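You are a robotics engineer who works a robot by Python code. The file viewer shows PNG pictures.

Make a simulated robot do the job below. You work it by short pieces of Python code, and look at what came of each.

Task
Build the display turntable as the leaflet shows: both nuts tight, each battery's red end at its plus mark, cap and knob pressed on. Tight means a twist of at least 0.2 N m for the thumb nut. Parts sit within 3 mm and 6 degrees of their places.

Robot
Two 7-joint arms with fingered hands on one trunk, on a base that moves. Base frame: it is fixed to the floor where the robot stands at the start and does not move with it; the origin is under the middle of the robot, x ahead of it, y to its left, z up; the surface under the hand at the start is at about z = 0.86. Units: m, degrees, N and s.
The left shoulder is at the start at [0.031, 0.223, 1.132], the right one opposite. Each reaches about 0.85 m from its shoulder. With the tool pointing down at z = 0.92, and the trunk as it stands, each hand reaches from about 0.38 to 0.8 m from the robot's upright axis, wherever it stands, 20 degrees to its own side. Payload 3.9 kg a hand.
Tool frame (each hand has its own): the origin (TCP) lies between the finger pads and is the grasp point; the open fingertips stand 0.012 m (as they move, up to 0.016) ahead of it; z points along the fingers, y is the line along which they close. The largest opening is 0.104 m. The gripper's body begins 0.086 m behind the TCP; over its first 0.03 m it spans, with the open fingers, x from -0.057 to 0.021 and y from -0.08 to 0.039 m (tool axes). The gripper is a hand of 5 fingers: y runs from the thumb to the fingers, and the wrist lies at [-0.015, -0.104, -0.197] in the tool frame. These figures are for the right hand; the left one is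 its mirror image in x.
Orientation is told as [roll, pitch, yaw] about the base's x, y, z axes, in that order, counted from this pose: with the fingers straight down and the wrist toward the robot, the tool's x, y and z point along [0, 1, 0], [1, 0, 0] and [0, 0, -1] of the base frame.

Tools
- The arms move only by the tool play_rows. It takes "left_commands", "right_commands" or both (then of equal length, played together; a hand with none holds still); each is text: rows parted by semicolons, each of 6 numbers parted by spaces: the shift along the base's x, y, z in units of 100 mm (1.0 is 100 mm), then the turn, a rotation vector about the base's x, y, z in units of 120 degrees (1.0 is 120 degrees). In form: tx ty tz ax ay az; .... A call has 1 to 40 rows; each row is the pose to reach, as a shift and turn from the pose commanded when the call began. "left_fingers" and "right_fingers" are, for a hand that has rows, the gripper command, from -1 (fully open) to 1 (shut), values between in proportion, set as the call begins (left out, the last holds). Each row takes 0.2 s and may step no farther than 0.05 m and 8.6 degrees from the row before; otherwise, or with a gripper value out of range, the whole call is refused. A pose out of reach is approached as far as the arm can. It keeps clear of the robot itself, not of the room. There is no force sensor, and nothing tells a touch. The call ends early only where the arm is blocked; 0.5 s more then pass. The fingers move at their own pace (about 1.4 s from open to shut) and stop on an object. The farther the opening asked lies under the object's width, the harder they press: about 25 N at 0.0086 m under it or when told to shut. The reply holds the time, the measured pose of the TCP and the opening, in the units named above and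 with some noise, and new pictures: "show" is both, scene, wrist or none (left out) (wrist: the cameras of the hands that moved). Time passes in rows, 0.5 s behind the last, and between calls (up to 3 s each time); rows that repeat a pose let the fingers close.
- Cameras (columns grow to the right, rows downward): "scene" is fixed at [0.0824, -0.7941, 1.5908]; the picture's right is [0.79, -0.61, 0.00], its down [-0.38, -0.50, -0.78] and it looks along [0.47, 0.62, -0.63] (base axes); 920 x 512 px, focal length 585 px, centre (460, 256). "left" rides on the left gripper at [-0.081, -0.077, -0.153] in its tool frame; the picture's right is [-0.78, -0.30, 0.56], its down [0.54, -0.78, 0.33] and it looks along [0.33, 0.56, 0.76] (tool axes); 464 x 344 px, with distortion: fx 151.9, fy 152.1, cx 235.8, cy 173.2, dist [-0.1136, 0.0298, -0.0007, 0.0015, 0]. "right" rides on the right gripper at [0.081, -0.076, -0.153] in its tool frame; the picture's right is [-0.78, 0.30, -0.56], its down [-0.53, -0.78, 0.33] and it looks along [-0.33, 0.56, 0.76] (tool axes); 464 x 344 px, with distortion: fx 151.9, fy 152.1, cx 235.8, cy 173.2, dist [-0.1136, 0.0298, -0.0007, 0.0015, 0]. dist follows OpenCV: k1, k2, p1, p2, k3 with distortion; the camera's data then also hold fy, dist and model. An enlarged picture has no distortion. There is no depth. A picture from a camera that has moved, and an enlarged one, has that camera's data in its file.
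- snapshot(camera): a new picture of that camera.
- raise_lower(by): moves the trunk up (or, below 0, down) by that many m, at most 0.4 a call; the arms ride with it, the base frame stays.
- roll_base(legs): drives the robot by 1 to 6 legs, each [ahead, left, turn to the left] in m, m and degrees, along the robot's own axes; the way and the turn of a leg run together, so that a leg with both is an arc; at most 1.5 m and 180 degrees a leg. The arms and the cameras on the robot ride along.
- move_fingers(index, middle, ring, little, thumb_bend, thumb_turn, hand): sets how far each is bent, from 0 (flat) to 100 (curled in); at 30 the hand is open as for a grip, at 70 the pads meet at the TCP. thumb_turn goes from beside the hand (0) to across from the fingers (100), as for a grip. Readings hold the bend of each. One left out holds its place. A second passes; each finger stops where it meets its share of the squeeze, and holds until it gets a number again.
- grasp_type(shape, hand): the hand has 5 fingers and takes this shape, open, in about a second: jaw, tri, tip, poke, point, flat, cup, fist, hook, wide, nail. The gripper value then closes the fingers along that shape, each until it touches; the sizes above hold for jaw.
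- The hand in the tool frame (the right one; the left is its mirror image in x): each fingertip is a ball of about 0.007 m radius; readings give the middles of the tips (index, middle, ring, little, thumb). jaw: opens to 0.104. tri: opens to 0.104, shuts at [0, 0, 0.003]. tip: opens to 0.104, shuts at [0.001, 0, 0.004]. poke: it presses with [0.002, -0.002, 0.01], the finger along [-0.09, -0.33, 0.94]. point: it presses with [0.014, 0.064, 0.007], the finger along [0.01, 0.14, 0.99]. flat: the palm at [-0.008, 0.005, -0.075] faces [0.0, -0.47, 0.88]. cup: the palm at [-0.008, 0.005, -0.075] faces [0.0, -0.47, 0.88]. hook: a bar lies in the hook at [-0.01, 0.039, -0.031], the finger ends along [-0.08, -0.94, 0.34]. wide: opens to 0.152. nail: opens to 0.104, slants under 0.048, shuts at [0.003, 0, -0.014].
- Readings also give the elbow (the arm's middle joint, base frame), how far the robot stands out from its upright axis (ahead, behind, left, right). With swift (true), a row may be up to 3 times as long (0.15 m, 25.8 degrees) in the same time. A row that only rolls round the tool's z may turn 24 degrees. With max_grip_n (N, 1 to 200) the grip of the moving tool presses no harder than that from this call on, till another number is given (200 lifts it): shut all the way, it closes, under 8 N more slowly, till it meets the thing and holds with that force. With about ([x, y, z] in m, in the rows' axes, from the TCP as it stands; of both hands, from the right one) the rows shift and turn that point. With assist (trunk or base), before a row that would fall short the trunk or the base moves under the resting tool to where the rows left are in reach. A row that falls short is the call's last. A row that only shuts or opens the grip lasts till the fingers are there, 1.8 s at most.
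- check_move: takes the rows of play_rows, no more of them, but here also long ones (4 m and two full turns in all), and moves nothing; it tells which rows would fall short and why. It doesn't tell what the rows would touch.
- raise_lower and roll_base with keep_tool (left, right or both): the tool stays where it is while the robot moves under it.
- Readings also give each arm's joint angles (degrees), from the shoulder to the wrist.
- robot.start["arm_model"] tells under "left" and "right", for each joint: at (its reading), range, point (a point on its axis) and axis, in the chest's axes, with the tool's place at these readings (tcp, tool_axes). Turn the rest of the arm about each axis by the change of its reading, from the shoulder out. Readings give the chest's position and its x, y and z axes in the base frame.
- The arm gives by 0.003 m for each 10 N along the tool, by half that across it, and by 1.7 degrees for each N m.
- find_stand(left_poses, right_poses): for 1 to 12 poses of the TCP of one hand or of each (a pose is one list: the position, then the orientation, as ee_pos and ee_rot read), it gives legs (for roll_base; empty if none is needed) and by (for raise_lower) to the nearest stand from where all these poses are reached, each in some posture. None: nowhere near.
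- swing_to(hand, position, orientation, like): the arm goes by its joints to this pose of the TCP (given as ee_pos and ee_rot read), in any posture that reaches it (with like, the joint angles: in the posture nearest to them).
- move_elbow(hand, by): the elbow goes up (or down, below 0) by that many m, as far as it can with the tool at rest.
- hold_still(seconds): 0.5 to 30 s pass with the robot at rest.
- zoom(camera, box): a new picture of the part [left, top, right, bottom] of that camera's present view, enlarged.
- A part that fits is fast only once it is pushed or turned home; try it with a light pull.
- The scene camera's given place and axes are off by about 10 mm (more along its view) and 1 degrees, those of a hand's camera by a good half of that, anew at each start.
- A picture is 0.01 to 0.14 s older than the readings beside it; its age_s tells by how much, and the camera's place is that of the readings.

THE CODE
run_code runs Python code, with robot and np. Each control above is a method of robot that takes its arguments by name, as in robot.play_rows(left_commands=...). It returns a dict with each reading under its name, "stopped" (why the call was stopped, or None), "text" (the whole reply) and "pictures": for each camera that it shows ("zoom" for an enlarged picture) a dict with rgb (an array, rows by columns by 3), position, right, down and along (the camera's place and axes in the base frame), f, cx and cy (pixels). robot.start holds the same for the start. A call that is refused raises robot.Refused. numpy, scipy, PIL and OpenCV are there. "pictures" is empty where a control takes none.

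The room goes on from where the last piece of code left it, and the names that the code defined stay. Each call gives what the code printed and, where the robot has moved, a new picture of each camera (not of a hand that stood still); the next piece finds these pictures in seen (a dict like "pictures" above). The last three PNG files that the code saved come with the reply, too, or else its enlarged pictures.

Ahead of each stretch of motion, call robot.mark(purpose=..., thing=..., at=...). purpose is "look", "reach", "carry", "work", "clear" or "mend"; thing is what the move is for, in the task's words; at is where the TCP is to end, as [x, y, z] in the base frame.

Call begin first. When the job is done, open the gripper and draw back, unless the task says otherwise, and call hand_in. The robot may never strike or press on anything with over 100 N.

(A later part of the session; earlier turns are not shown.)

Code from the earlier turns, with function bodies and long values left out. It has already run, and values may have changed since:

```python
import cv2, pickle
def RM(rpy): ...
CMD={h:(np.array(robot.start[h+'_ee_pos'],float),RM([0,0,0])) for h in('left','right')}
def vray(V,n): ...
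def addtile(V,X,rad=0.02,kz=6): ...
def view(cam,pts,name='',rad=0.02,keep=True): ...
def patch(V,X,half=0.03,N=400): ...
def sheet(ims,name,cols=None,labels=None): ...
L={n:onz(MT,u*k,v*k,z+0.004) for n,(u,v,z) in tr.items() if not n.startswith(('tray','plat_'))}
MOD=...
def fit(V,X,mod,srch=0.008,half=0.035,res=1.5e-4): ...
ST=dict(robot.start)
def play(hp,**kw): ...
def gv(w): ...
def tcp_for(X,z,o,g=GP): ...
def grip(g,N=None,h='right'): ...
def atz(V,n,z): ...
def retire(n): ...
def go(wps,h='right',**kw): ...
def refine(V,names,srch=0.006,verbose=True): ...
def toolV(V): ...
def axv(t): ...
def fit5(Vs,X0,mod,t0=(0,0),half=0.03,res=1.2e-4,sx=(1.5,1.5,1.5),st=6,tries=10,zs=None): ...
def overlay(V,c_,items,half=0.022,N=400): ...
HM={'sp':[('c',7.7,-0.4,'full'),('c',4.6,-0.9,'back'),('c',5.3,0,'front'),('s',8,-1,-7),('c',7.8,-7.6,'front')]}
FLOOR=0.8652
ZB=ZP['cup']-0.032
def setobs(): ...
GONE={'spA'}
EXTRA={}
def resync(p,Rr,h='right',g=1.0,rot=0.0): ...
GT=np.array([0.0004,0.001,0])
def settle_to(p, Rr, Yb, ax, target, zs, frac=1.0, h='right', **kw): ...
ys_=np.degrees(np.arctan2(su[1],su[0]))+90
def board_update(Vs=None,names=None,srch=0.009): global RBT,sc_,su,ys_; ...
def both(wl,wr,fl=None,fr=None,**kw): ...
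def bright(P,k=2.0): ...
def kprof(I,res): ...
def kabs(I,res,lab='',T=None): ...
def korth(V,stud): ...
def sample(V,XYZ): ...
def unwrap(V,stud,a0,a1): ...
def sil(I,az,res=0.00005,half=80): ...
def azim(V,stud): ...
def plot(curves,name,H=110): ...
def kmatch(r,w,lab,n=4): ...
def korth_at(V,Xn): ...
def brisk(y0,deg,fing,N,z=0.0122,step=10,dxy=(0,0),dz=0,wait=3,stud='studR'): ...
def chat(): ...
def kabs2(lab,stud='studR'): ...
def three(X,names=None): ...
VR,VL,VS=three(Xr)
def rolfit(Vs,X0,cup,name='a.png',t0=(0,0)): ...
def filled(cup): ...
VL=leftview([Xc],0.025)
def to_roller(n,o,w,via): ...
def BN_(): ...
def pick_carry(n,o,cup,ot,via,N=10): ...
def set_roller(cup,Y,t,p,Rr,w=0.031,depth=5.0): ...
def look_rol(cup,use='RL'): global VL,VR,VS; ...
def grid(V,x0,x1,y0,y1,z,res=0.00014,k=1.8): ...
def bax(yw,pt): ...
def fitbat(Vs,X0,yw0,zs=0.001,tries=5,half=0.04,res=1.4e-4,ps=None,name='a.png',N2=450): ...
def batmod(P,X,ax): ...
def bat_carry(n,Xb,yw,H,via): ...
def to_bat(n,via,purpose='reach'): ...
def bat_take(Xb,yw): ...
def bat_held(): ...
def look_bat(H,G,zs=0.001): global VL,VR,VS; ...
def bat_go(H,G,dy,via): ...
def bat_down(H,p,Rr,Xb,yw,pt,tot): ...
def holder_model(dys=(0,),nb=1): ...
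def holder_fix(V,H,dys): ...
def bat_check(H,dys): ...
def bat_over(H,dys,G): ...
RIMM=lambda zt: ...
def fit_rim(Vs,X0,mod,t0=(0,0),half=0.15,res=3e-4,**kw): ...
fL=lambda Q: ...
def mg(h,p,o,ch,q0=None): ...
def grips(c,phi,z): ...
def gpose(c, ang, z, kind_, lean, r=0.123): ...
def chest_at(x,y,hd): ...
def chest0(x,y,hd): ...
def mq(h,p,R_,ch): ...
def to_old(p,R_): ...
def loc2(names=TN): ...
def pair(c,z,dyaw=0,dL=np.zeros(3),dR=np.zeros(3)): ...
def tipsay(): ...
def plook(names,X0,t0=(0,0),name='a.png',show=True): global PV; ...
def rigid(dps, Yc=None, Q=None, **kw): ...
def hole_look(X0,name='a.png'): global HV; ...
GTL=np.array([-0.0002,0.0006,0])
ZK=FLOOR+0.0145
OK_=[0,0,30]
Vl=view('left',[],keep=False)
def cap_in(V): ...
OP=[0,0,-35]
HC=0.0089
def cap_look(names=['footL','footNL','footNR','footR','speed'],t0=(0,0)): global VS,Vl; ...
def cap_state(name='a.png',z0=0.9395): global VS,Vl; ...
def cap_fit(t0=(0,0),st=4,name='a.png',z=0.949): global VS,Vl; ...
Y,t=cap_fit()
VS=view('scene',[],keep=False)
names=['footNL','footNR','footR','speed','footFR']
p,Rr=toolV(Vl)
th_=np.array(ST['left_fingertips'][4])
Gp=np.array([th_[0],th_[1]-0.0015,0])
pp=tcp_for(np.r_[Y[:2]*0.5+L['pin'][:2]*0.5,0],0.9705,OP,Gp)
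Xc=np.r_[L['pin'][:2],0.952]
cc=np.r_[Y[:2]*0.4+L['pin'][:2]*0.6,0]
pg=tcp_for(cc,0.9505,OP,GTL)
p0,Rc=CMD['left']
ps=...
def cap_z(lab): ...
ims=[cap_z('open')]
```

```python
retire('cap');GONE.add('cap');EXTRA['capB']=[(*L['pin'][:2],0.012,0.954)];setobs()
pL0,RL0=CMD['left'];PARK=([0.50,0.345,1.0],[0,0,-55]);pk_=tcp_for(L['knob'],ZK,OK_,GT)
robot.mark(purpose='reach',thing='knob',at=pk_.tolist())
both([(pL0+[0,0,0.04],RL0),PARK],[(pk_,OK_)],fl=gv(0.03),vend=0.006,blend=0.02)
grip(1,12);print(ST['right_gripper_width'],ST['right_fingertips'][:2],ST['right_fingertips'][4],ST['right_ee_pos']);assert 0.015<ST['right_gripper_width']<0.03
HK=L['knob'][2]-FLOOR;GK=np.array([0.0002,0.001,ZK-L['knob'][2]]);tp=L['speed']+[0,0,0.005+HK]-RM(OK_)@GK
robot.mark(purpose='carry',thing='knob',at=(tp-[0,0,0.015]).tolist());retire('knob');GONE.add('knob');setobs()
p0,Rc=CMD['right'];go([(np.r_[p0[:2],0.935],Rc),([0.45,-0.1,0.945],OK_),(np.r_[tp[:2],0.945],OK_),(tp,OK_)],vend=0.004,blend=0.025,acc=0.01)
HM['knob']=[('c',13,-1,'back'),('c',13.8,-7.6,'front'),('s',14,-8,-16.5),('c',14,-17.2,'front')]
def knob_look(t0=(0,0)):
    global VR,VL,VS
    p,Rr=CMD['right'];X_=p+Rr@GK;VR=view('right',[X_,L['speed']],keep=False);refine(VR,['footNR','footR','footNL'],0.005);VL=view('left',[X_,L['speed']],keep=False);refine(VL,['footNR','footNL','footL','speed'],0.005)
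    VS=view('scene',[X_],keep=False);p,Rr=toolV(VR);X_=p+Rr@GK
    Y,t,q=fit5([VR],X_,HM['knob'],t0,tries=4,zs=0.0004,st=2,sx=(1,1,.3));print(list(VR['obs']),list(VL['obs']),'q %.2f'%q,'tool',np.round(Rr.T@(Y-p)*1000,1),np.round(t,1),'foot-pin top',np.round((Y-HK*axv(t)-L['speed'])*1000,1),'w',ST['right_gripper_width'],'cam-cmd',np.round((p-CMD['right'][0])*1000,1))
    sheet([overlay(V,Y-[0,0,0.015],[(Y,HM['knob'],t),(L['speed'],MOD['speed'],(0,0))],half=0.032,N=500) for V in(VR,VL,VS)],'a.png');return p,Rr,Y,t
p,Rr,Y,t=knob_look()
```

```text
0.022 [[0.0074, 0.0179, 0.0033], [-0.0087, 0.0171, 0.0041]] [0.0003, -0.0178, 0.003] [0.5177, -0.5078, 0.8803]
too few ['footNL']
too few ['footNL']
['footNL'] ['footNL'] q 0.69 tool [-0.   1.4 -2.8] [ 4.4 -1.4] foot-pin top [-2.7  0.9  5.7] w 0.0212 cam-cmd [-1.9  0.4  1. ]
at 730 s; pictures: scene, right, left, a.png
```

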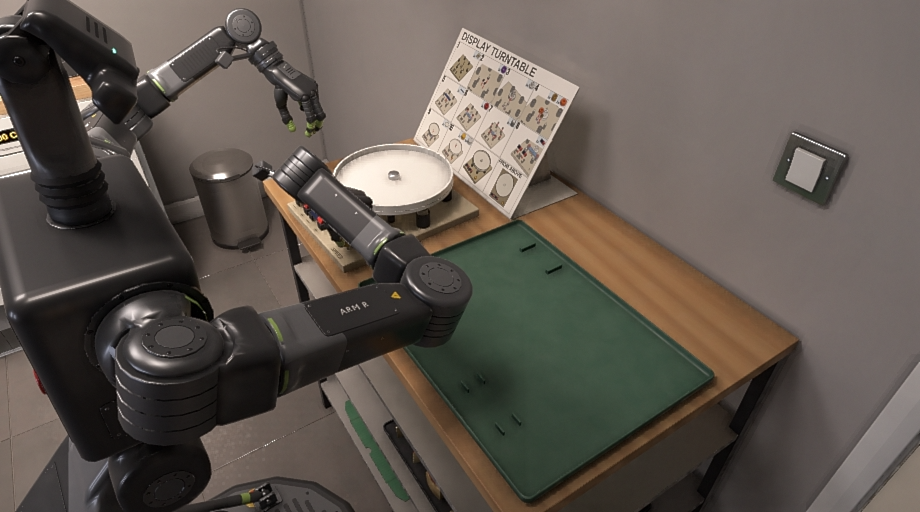

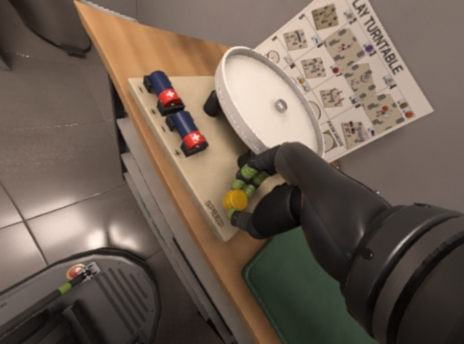

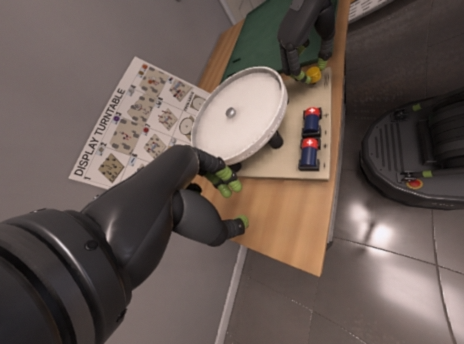

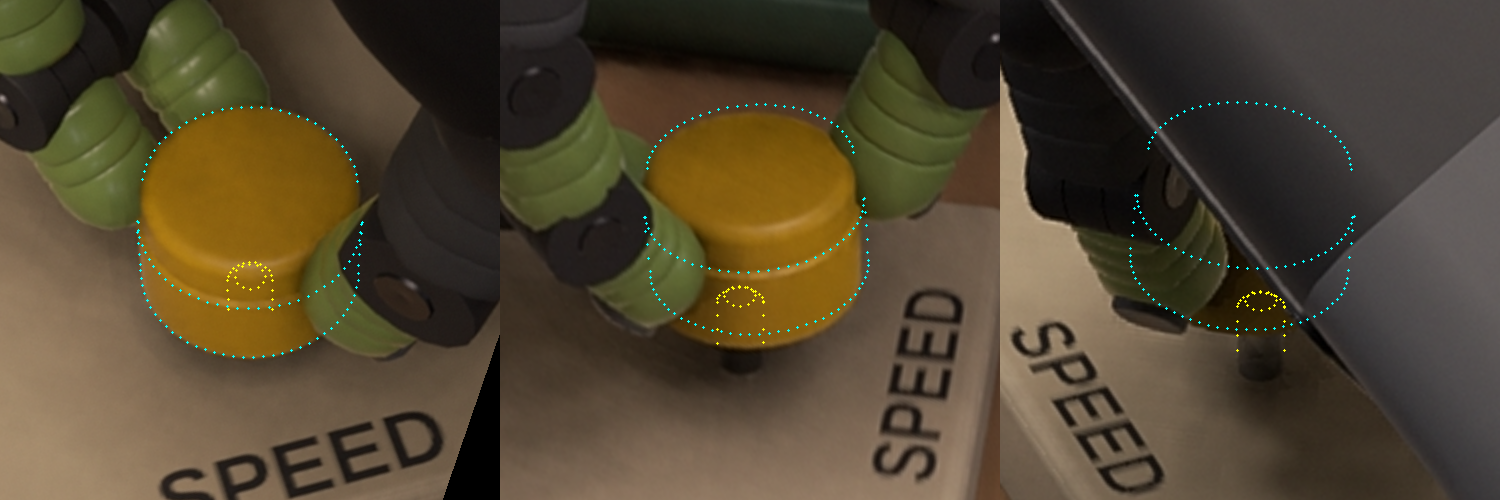

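```python
PINF=[('c',3,-10.5,'front'),('s',3,-7,-10.5)]
def knob_look(t0=(0,0),G=GK,pin=True):
    global VR,VL,VS
    p,Rr=CMD['right'];X_=p+Rr@G;VR=view('right',[X_],keep=False);Ph=holder_fix(VR,'batH2',(0,66.3));VL=view('left',[X_,L['speed']],keep=False);VS=view('scene',[X_,L['speed']],keep=False)
    if pin:
        for V in(VL,VS):
            f=fit(V,L['speed'],PINF,0.003);Z=atz(V,f['n'],L['speed'][2]);V['C']=V['C']-(Z-L['speed']);print(V['cam'],'pin q %.2f'%f['q'],np.round((Z-L['speed'])*1000,1))
    p,Rr=toolV(VR);X_=p+Rr@G
    Y,t,q=fit5([VR,VL],X_,HM['knob'],t0,tries=5,zs=0.001,st=2,sx=(1,1,.5));print('q %.2f'%q,'tool',np.round(Rr.T@(Y-p)*1000,1),np.round(t,1),'foot-pin top',np.round((Y-HK*axv(t)-L['speed'])*1000,1),'w',ST['right_gripper_width'],'cam-cmd',np.round((p-CMD['right'][0])*1000,1))
    sheet([overlay(V,Y-[0,0,0.015],[(Y,HM['knob'],t),(L['speed'],PINF,(0,0))],half=0.028,N=480) for V in(VR,VL,VS)]+[cv2.resize(Ph['rgb'],(480,480))],'a.png',2);return p,Rr,Y,t
p,Rr,Y,t=knob_look()
```

```text
holder q 0.86 seen off [ 0.3 -0.7 -0. ]
left pin q 0.47 [-0.2  0.3  0. ]
scene pin q 0.78 [-0.2 -0.3  0. ]
q 0.67 tool [-0.8  1.9 -1.4] [ 3.2 -3. ] foot-pin top [-1.8  1.6  4.3] w 0.0212 cam-cmd [-2.2  1.1  1. ]
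at 730 s; pictures: a.png
```

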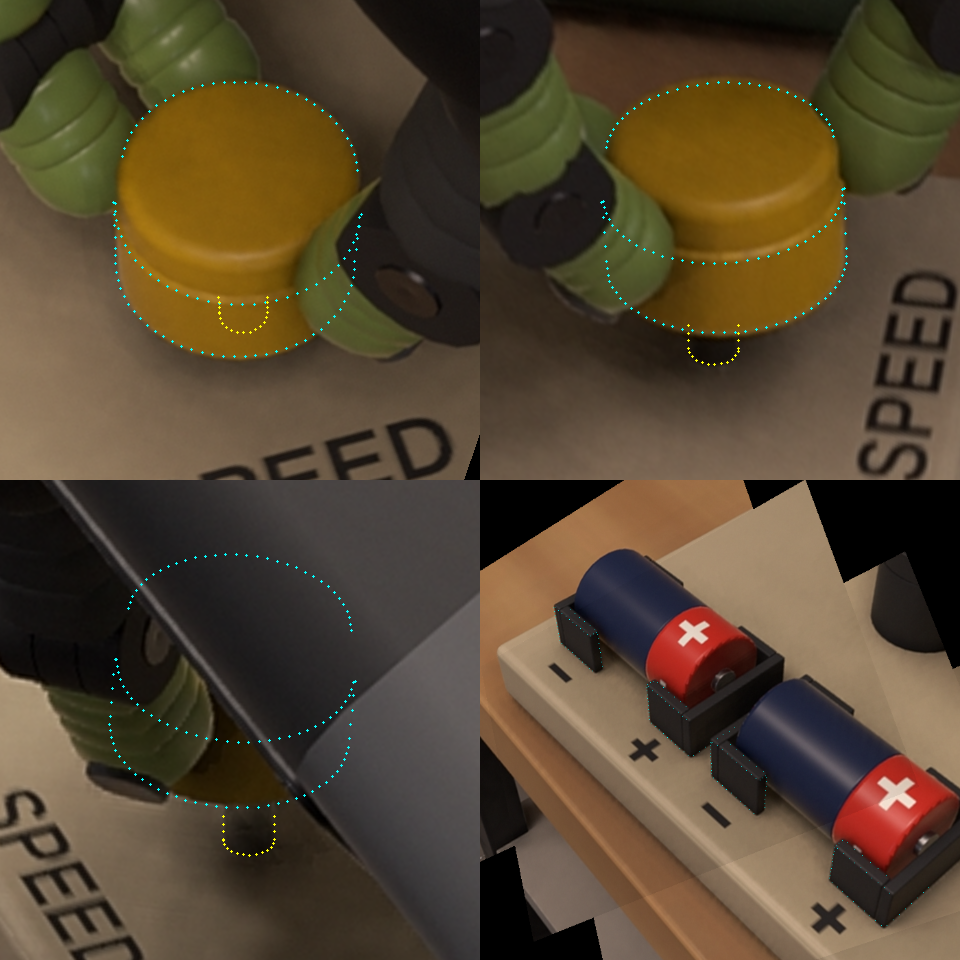

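```python
foot=np.r_[L['speed'][:2]+[-0.0018,0.0013],L['speed'][2]+0.0045]
robot.mark(purpose='work',thing='knob',at=(CMD['right'][0]-[0,0,0.015]).tolist())
settle_to(p,Rr,foot,axv(t),L['speed'],[1.5,3.5,5.5,7.5,10,12.5,14.5],0.5)
p,Rr,Y,t=knob_look(G=Rr.T@(Y-p),pin=False)
```

```text
holder q 0.87 seen off [-0.8 -0.9 -0.3]
q 0.56 tool [-0.4  1.5 -2.1] [ 8.1 -3.6] foot-pin top [-0.9  0.9 -8.7] w 0.0203 cam-cmd [ 1.7 -0.2  0.6]
at 731 s; pictures: scene, right, a.png
```

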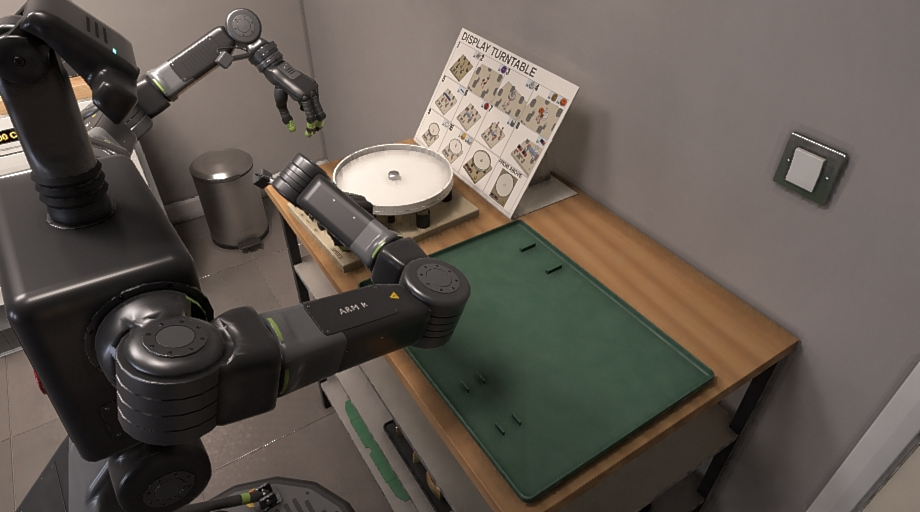

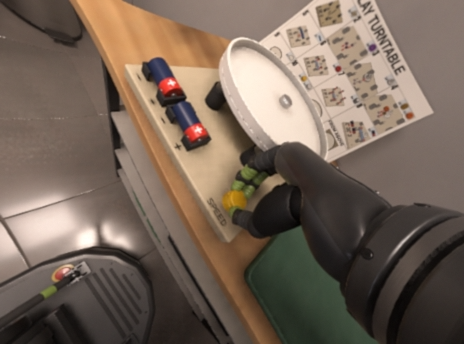

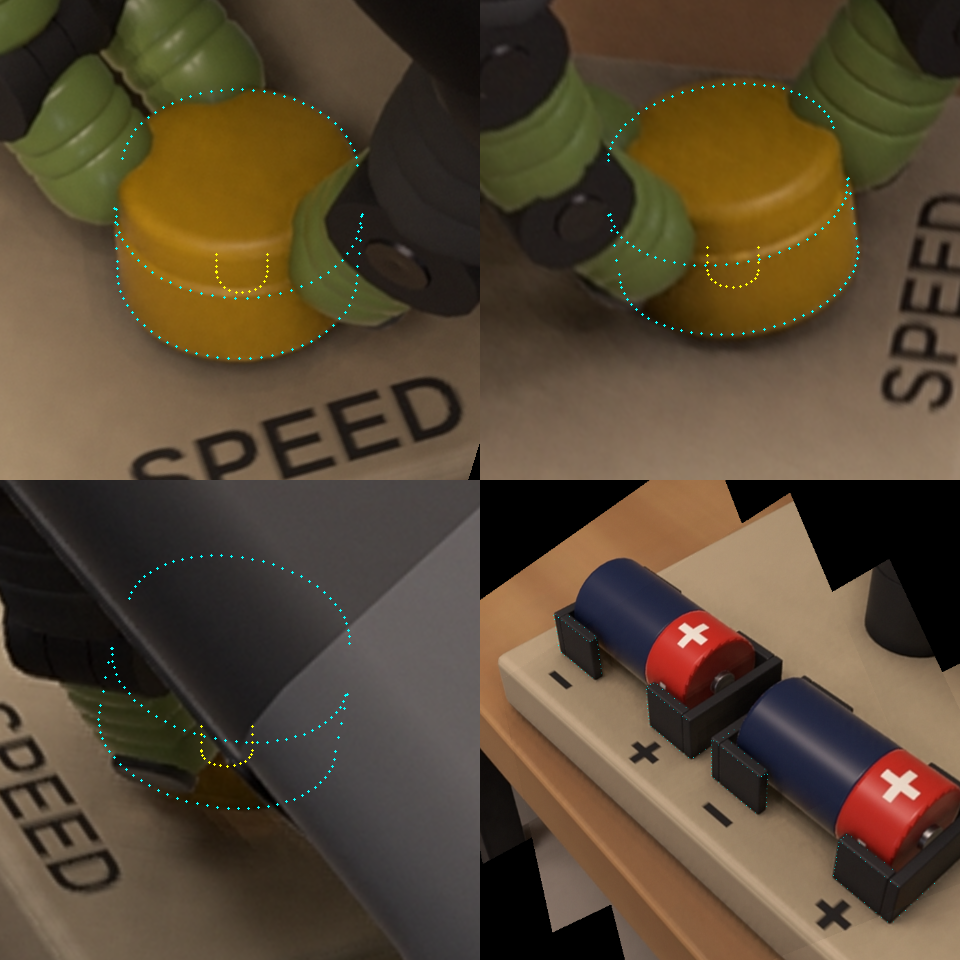

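```python
p0,Rc=CMD['right'];robot.mark(purpose='clear',thing='knob',at=[*p0[:2],0.9185]);resync(p,Rr);p0=CMD['right'][0];R30=RM(OK_)
play({'right':[(p0+[0,0,0.0005],Rc),(p0+[0,0,0.003],Rc),(p0+[0,0,0.010],R30),(p0+[0,0,0.017],R30),(np.r_[p0[:2],0.9185],R30)]},right_fingers=gv(0.035))
def knob_state(z0=None):
    global VR,VL,VS
    X_=np.r_[L['speed'][:2],ZB+HK+0.001];VR=view('right',[X_],keep=False);holder_fix(VR,'batH2',(0,66.3));VL=view('left',[X_],keep=False);VS=view('scene',[X_],keep=False)
    Y,t,q=fit5([VR,VL],X_,HM['knob'],(0,0),tries=5,st=2,sx=(1,1,1));print('q %.2f'%q,np.round(t,1),'foot-pin top',np.round((Y-HK*axv(t)-L['speed'])*1000,1))
    sheet([overlay(V,X_-[0,0,0.008],[(Y,HM['knob'],t)],half=0.028,N=480) for V in(VR,VL,VS)],'a.png');return Y,t
Y,t=knob_state();print(ST['right_fingertips'],toolV(VR)[0],CMD['right'][0])
```

```text
holder q 0.85 seen off [-0.2 -0.9 -0.2]
q 0.86 [ 0.6 -2.1] foot-pin top [ -0.3   1.2 -10.1]
[[0.0089, 0.0239, 0.0038], [-0.0086, 0.0246, 0.0045], [-0.0246, -0.007, -0.0557], [-0.0354, -0.0078, -0.0617], [-0.0005, -0.0246, 0.003]] [0.4404045  0.05278789 0.91661122] [0.44144949 0.05227928 0.9185    ]
at 734 s; pictures: scene, right, a.png
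```

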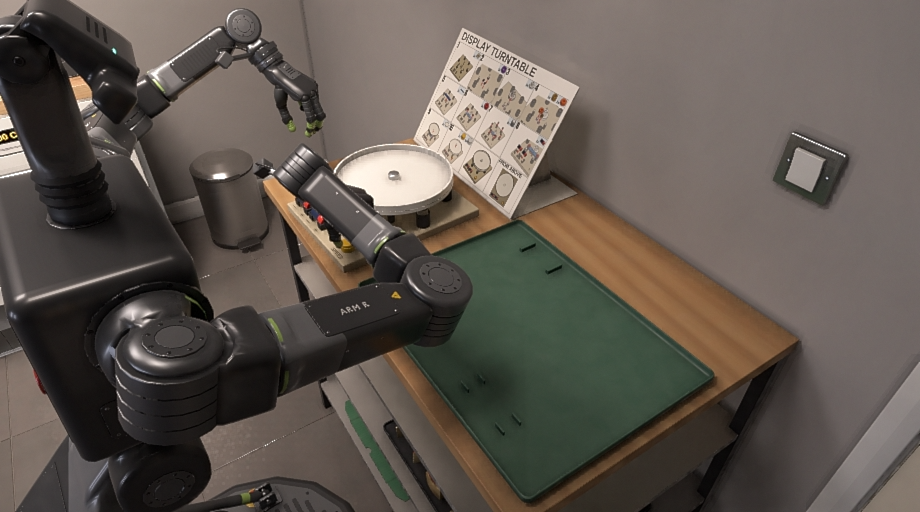

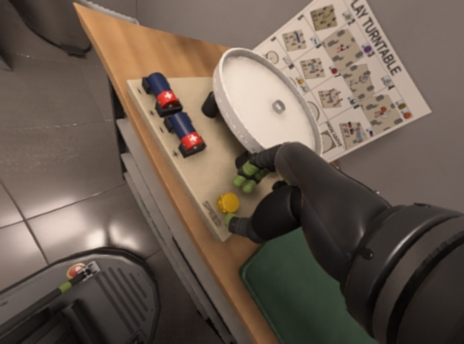

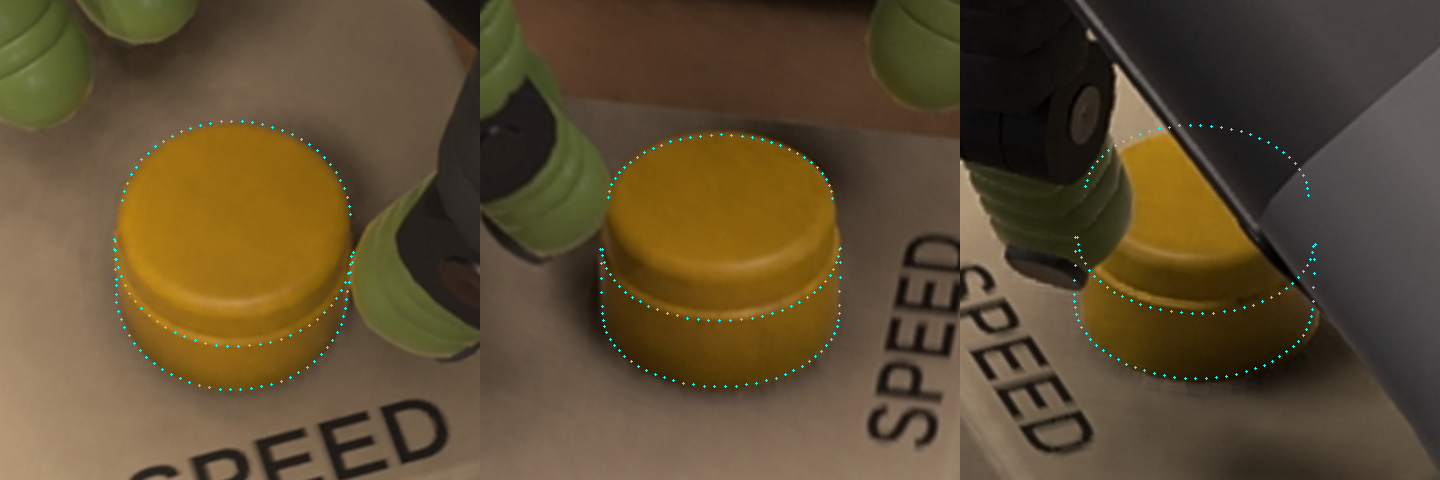

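```python
resync(*toolV(VR));kc=np.r_[(Y[:2]+L['speed'][:2])/2,0];pp=tcp_for(kc,0.9185,OK_,np.array([0.0001,0.0262,0]));p0=CMD['right'][0]
robot.mark(purpose='work',thing='knob',at=[*pp[:2],0.9045])
play({'right':[(p0+(pp-p0)*u,R30) for u in(0.3,0.75,1.0)]+[(np.r_[pp[:2],z],R30) for z in(0.9155,0.9125,0.9095,0.9065,0.9045)]})
print('read-cmd',np.round((np.array(ST['right_ee_pos'])-CMD['right'][0])*1000,1),ST['right_fingertips'][:2])
Xk=np.r_[L['speed'][:2],0.897];ims=[bright(patch(view(c_n,[Xk],keep=False,rad=0.03),Xk,0.03,420),1.3) for c_n in('right','left')]
pg=tcp_for(kc,ZB+0.0135,OK_,GT);p0=CMD['right'][0];robot.mark(purpose='work',thing='knob',at=pg.tolist())
play({'right':[(np.r_[p0[:2],z],R30) for z in(0.911,0.918)]+[(np.r_[(p0+(pg-p0)*u)[:2],z],R30) for u,z in((0.3,0.9205),(0.75,0.9205),(1,0.917),(1,0.909),(1,0.901),(1,pg[2]))]},right_fingers=gv(0.037))
grip(1,6);ims.append(bright(patch(view('left',[Xk],keep=False,rad=0.03),Xk,0.03,420),1.3));z1=ST['right_ee_pos'][2]
play({'right':[(pg+[0,0,z],R30) for z in(0.0015,0.003,0.0045)]});print('tcp z',z1,'->',ST['right_ee_pos'][2],ST['right_gripper_width'])
ims.append(bright(patch(view('left',[Xk],keep=False,rad=0.03),Xk,0.03,420),1.3));sheet(ims,'b.png');Y2,t2=knob_state()
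```

```text
read-cmd [1.9 0.5 7.6] [[0.0085, 0.0232, 0.0034], [-0.0087, 0.0238, 0.003]]
tcp z 0.896 -> 0.9002 0.0176
holder q 0.87 seen off [ 0.6 -1.3 -0.1]
q 0.52 [1.1 0.4] foot-pin top [  0.2  -0.1 -11. ]
at 740 s; pictures: scene, right, b.png, a.png
```

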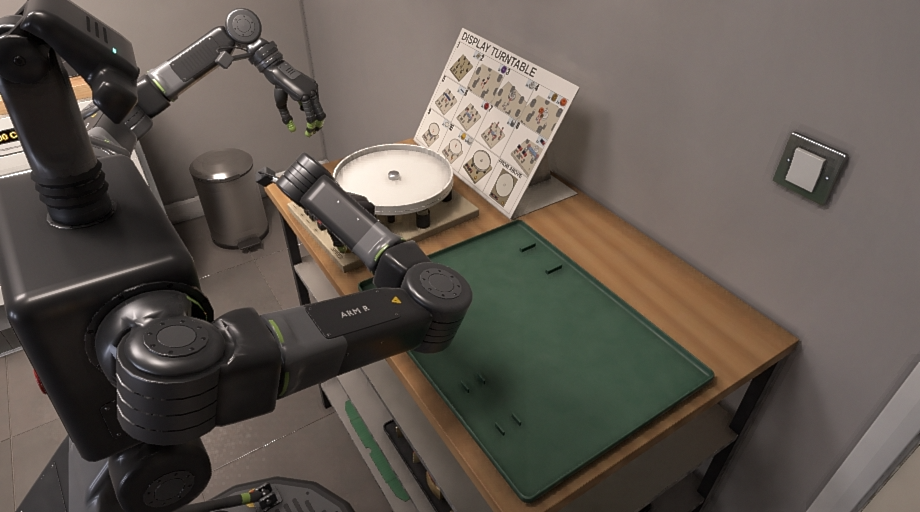

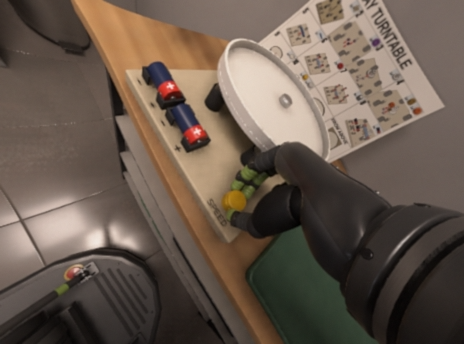

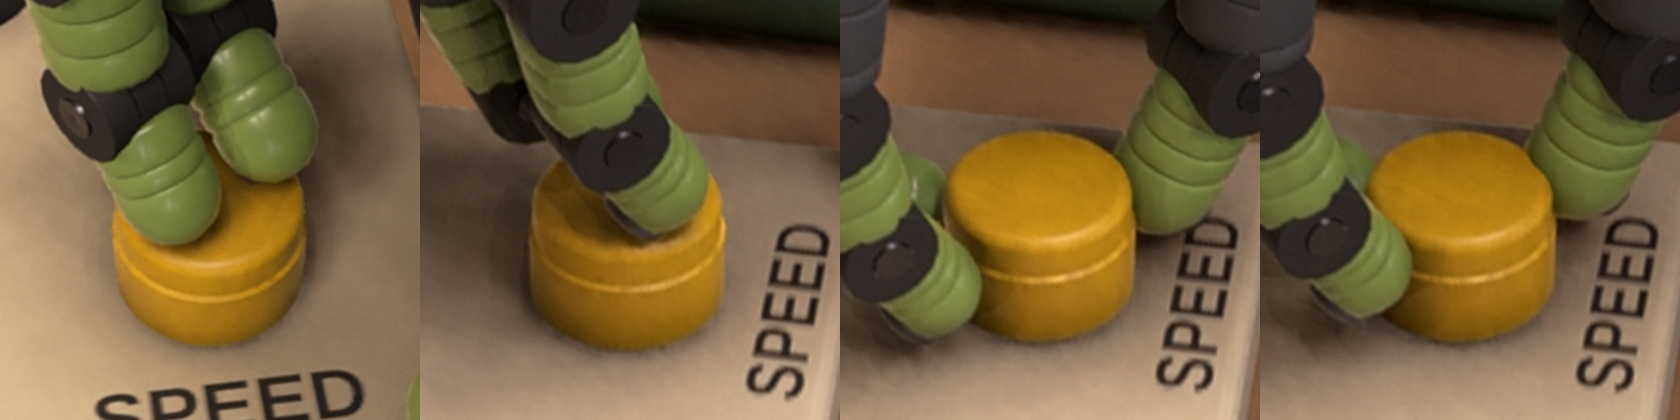

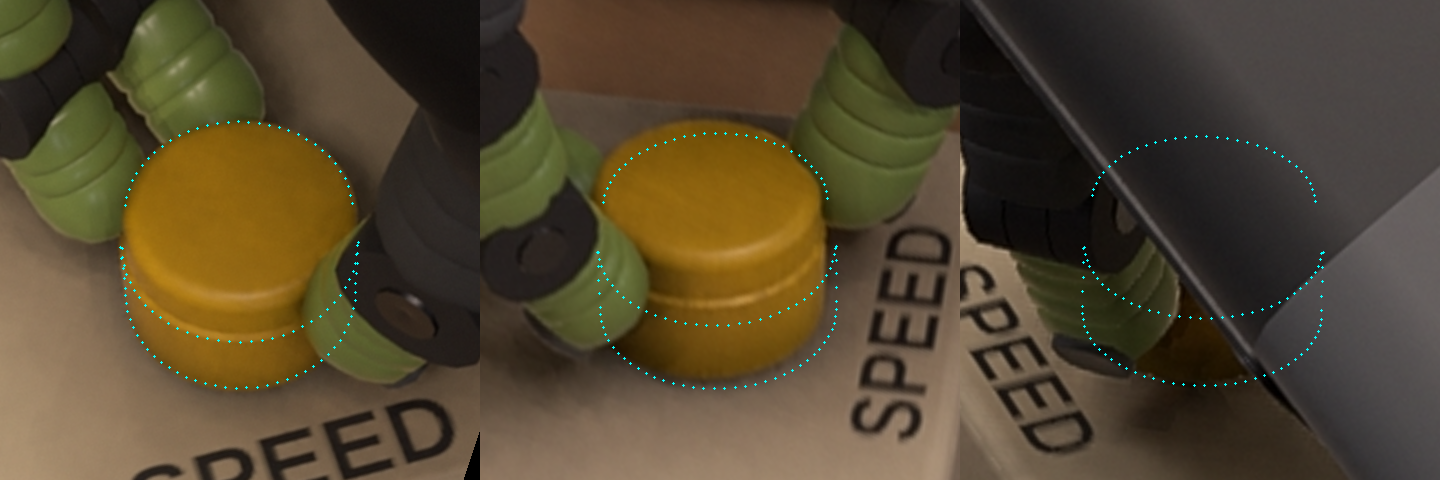

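```python
p0,Rc=CMD['right'];END=np.array([0.45,-0.25,1.03]);robot.mark(purpose='clear',thing='knob',at=END.tolist())
play({'right':[(p0+[0,0,0.0005],Rc),(p0+[0,0,0.004],Rc),(p0+[-0.001,-0.001,0.016],Rc),(p0+[-0.004,-0.004,0.04],Rc),(p0+[-0.006,-0.012,0.07],Rc)]},right_fingers=gv(0.04),max_grip_n=200)
pL0,RL0=CMD['left']
both([(pL0+[-0.03,0.04,0.03],RL0)],[([0.44,-0.06,1.02],[0,0,40]),(END,[0,0,50])],fl=-1,fr=-1,vend=0.008)
VS=view('scene',[],keep=False);names=['footNL','footNR','footR','footFR']
for n in names:addtile(VS,L[n])
board_update([VS],names,0.004);print('centre pin',np.round(L['pin'],4),'shift from start %.1f mm'%(np.linalg.norm(L['pin'][:2]-[0.6282,0.1412])*1000),'heading',ys_)
Xc=np.array([0.57,0.14,0.91]);ims=[]
for c_n in('scene','right','left'):
    V=view(c_n,[],keep=False);addtile(V,Xc,0.2,3 if c_n=='scene' else 1.5)
    for dx in np.arange(-0.16,0.17,0.08):
        for dy in np.arange(-0.14,0.15,0.07):addtile(V,Xc+[dx,dy,0],0.035,5)
    ims.append(V);sheet([bright(patch(V,Xc,0.2,1000),1.25)],{'scene':'a.png','right':'b.png','left':'c.png'}[c_n])
FV=ims
```

```text
board moved [0.03 0.48 0.13] {'scene': (1, 0.0)}
centre pin [0.6049 0.1437 0.9498] shift from start 23.4 mm heading 0.10143467439752385
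at 746 s; pictures: scene, right, left, a.png, b.png, c.png
```

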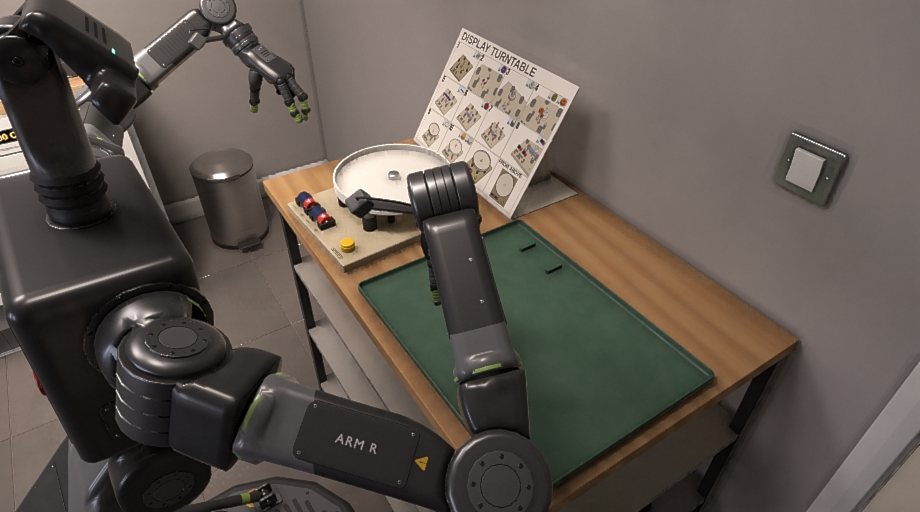

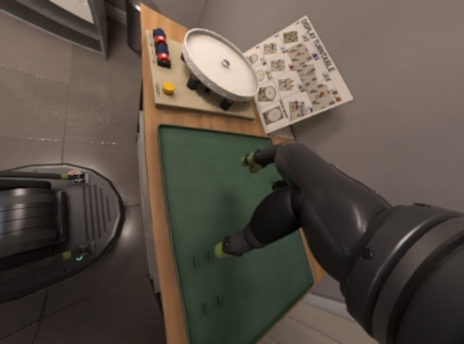

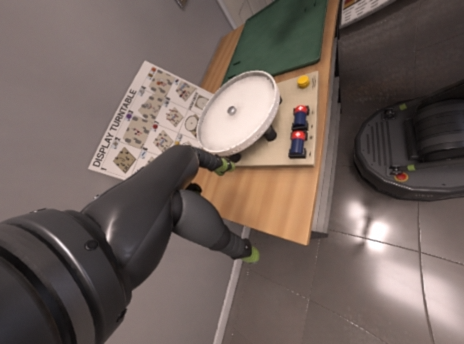

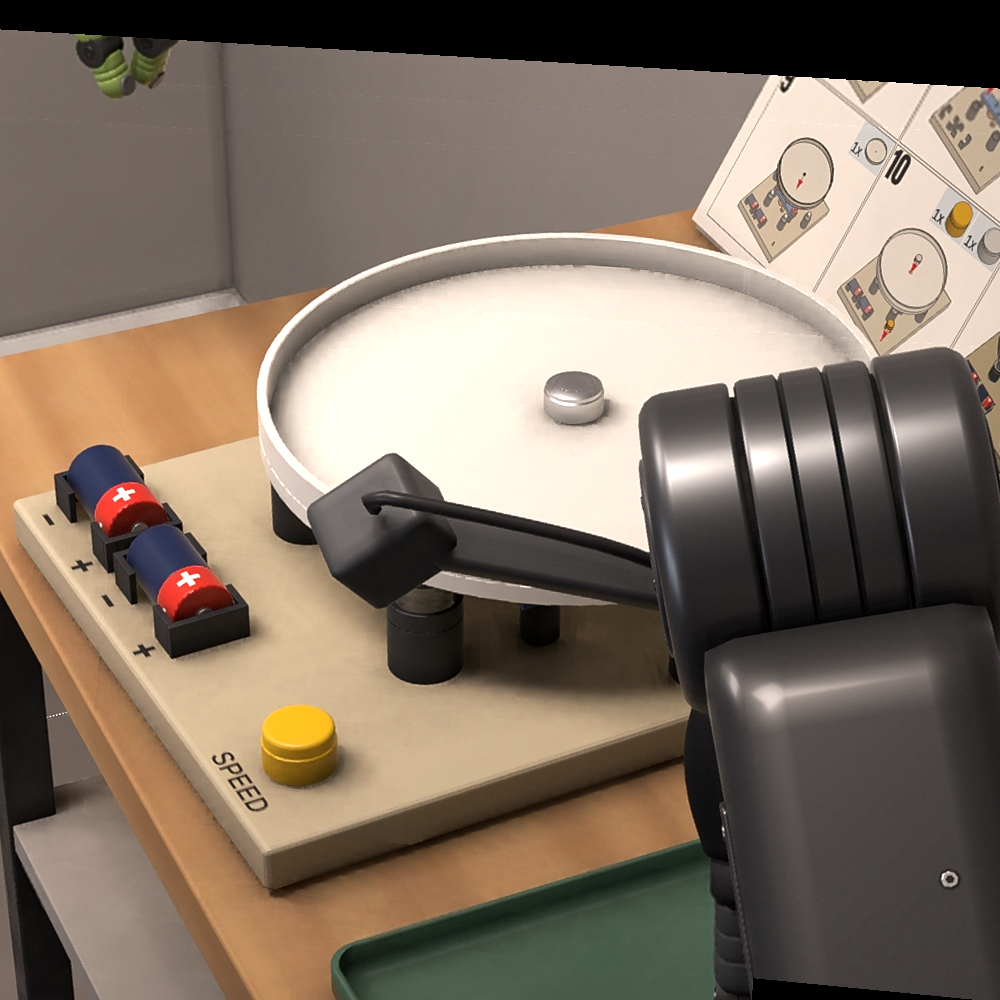

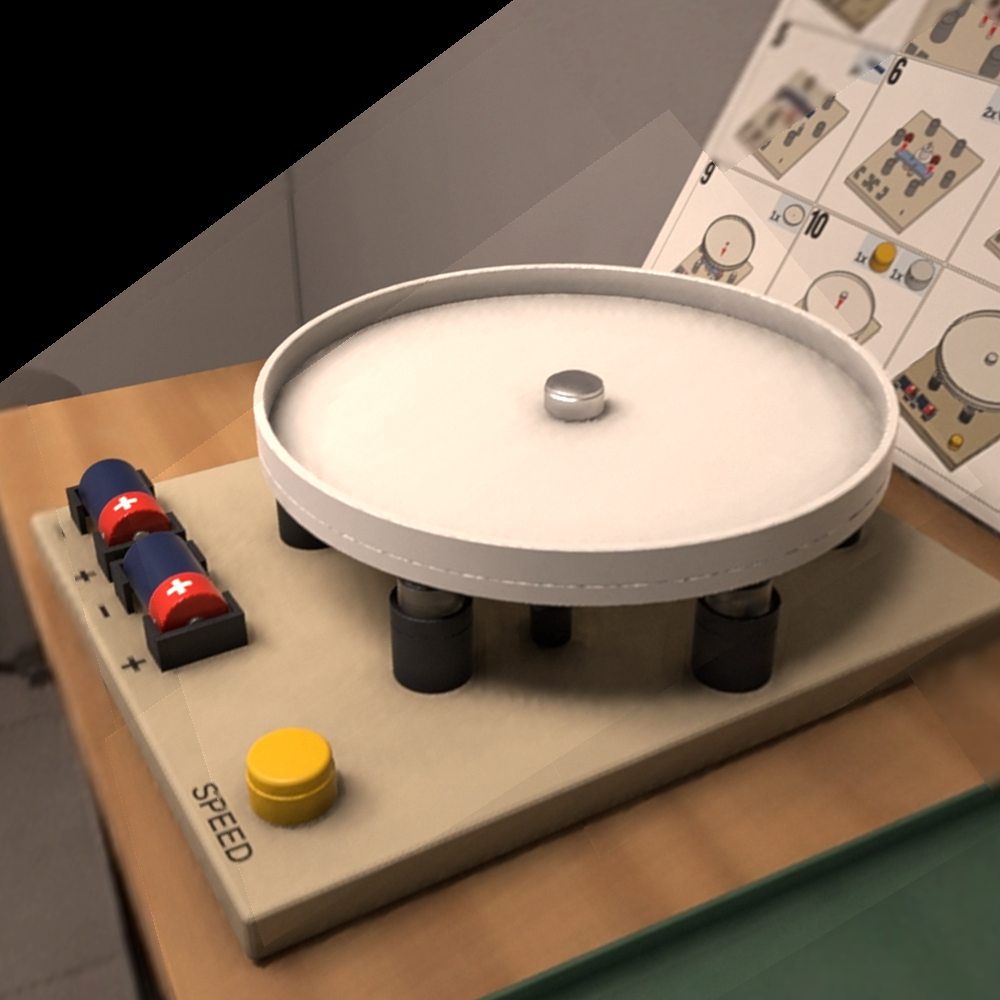

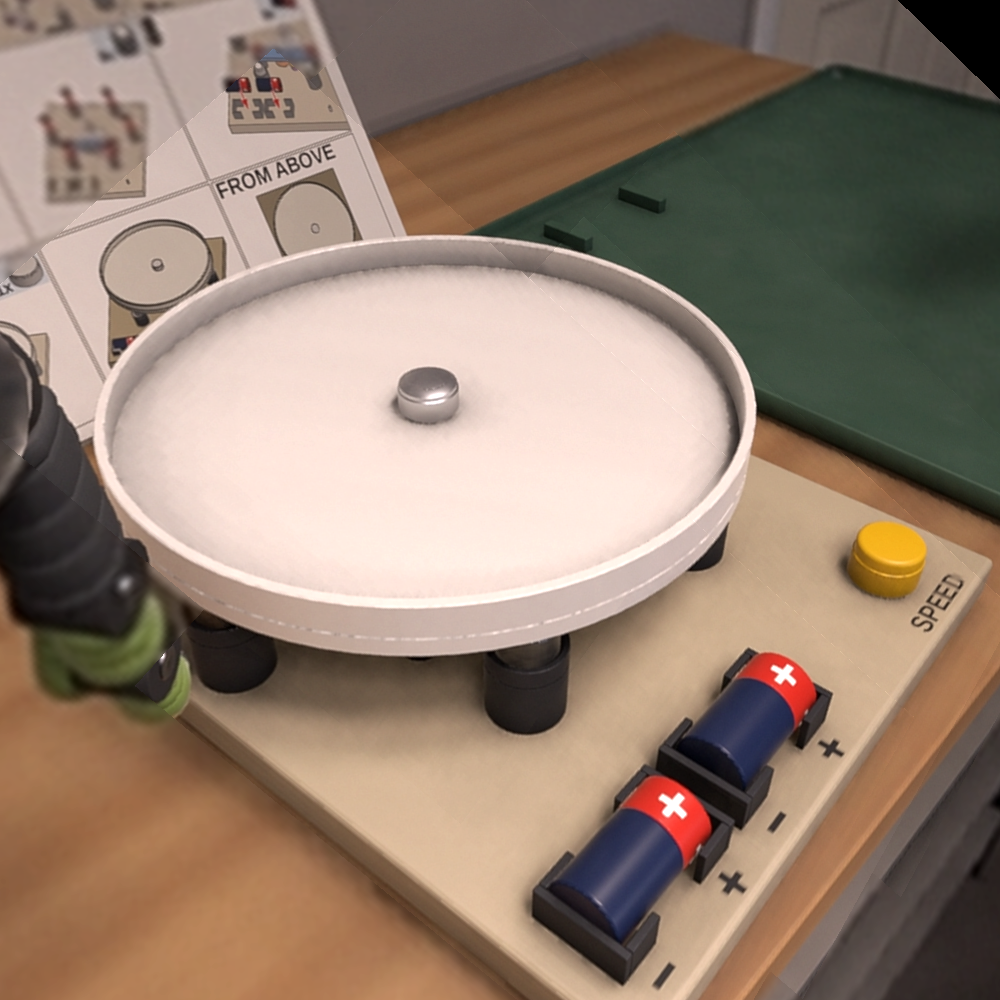

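```python
from PIL import Image
r = robot.snapshot(camera="scene")
print(r["text"][:1200])
Image.fromarray(r["pictures"]["scene"]["rgb"]).save("final_scene.png")
z = robot.zoom(camera="scene", box=[300, 120, 660, 340])
Image.fromarray(z["pictures"]["zoom"]["rgb"]).save("final_zoom.png")
```

```text
taken
at 746 s; pictures: final_scene.png, final_zoom.png
```

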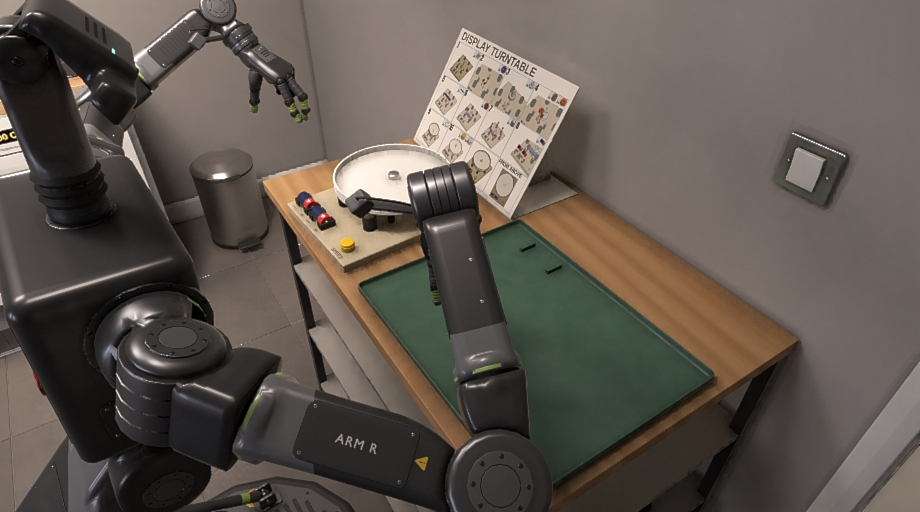

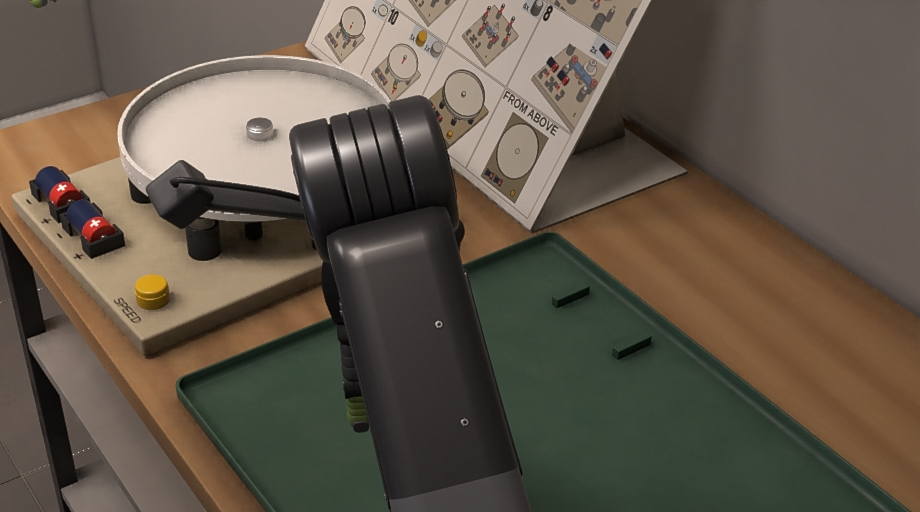

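Request:
hand_in()

```text
Handed in.
```

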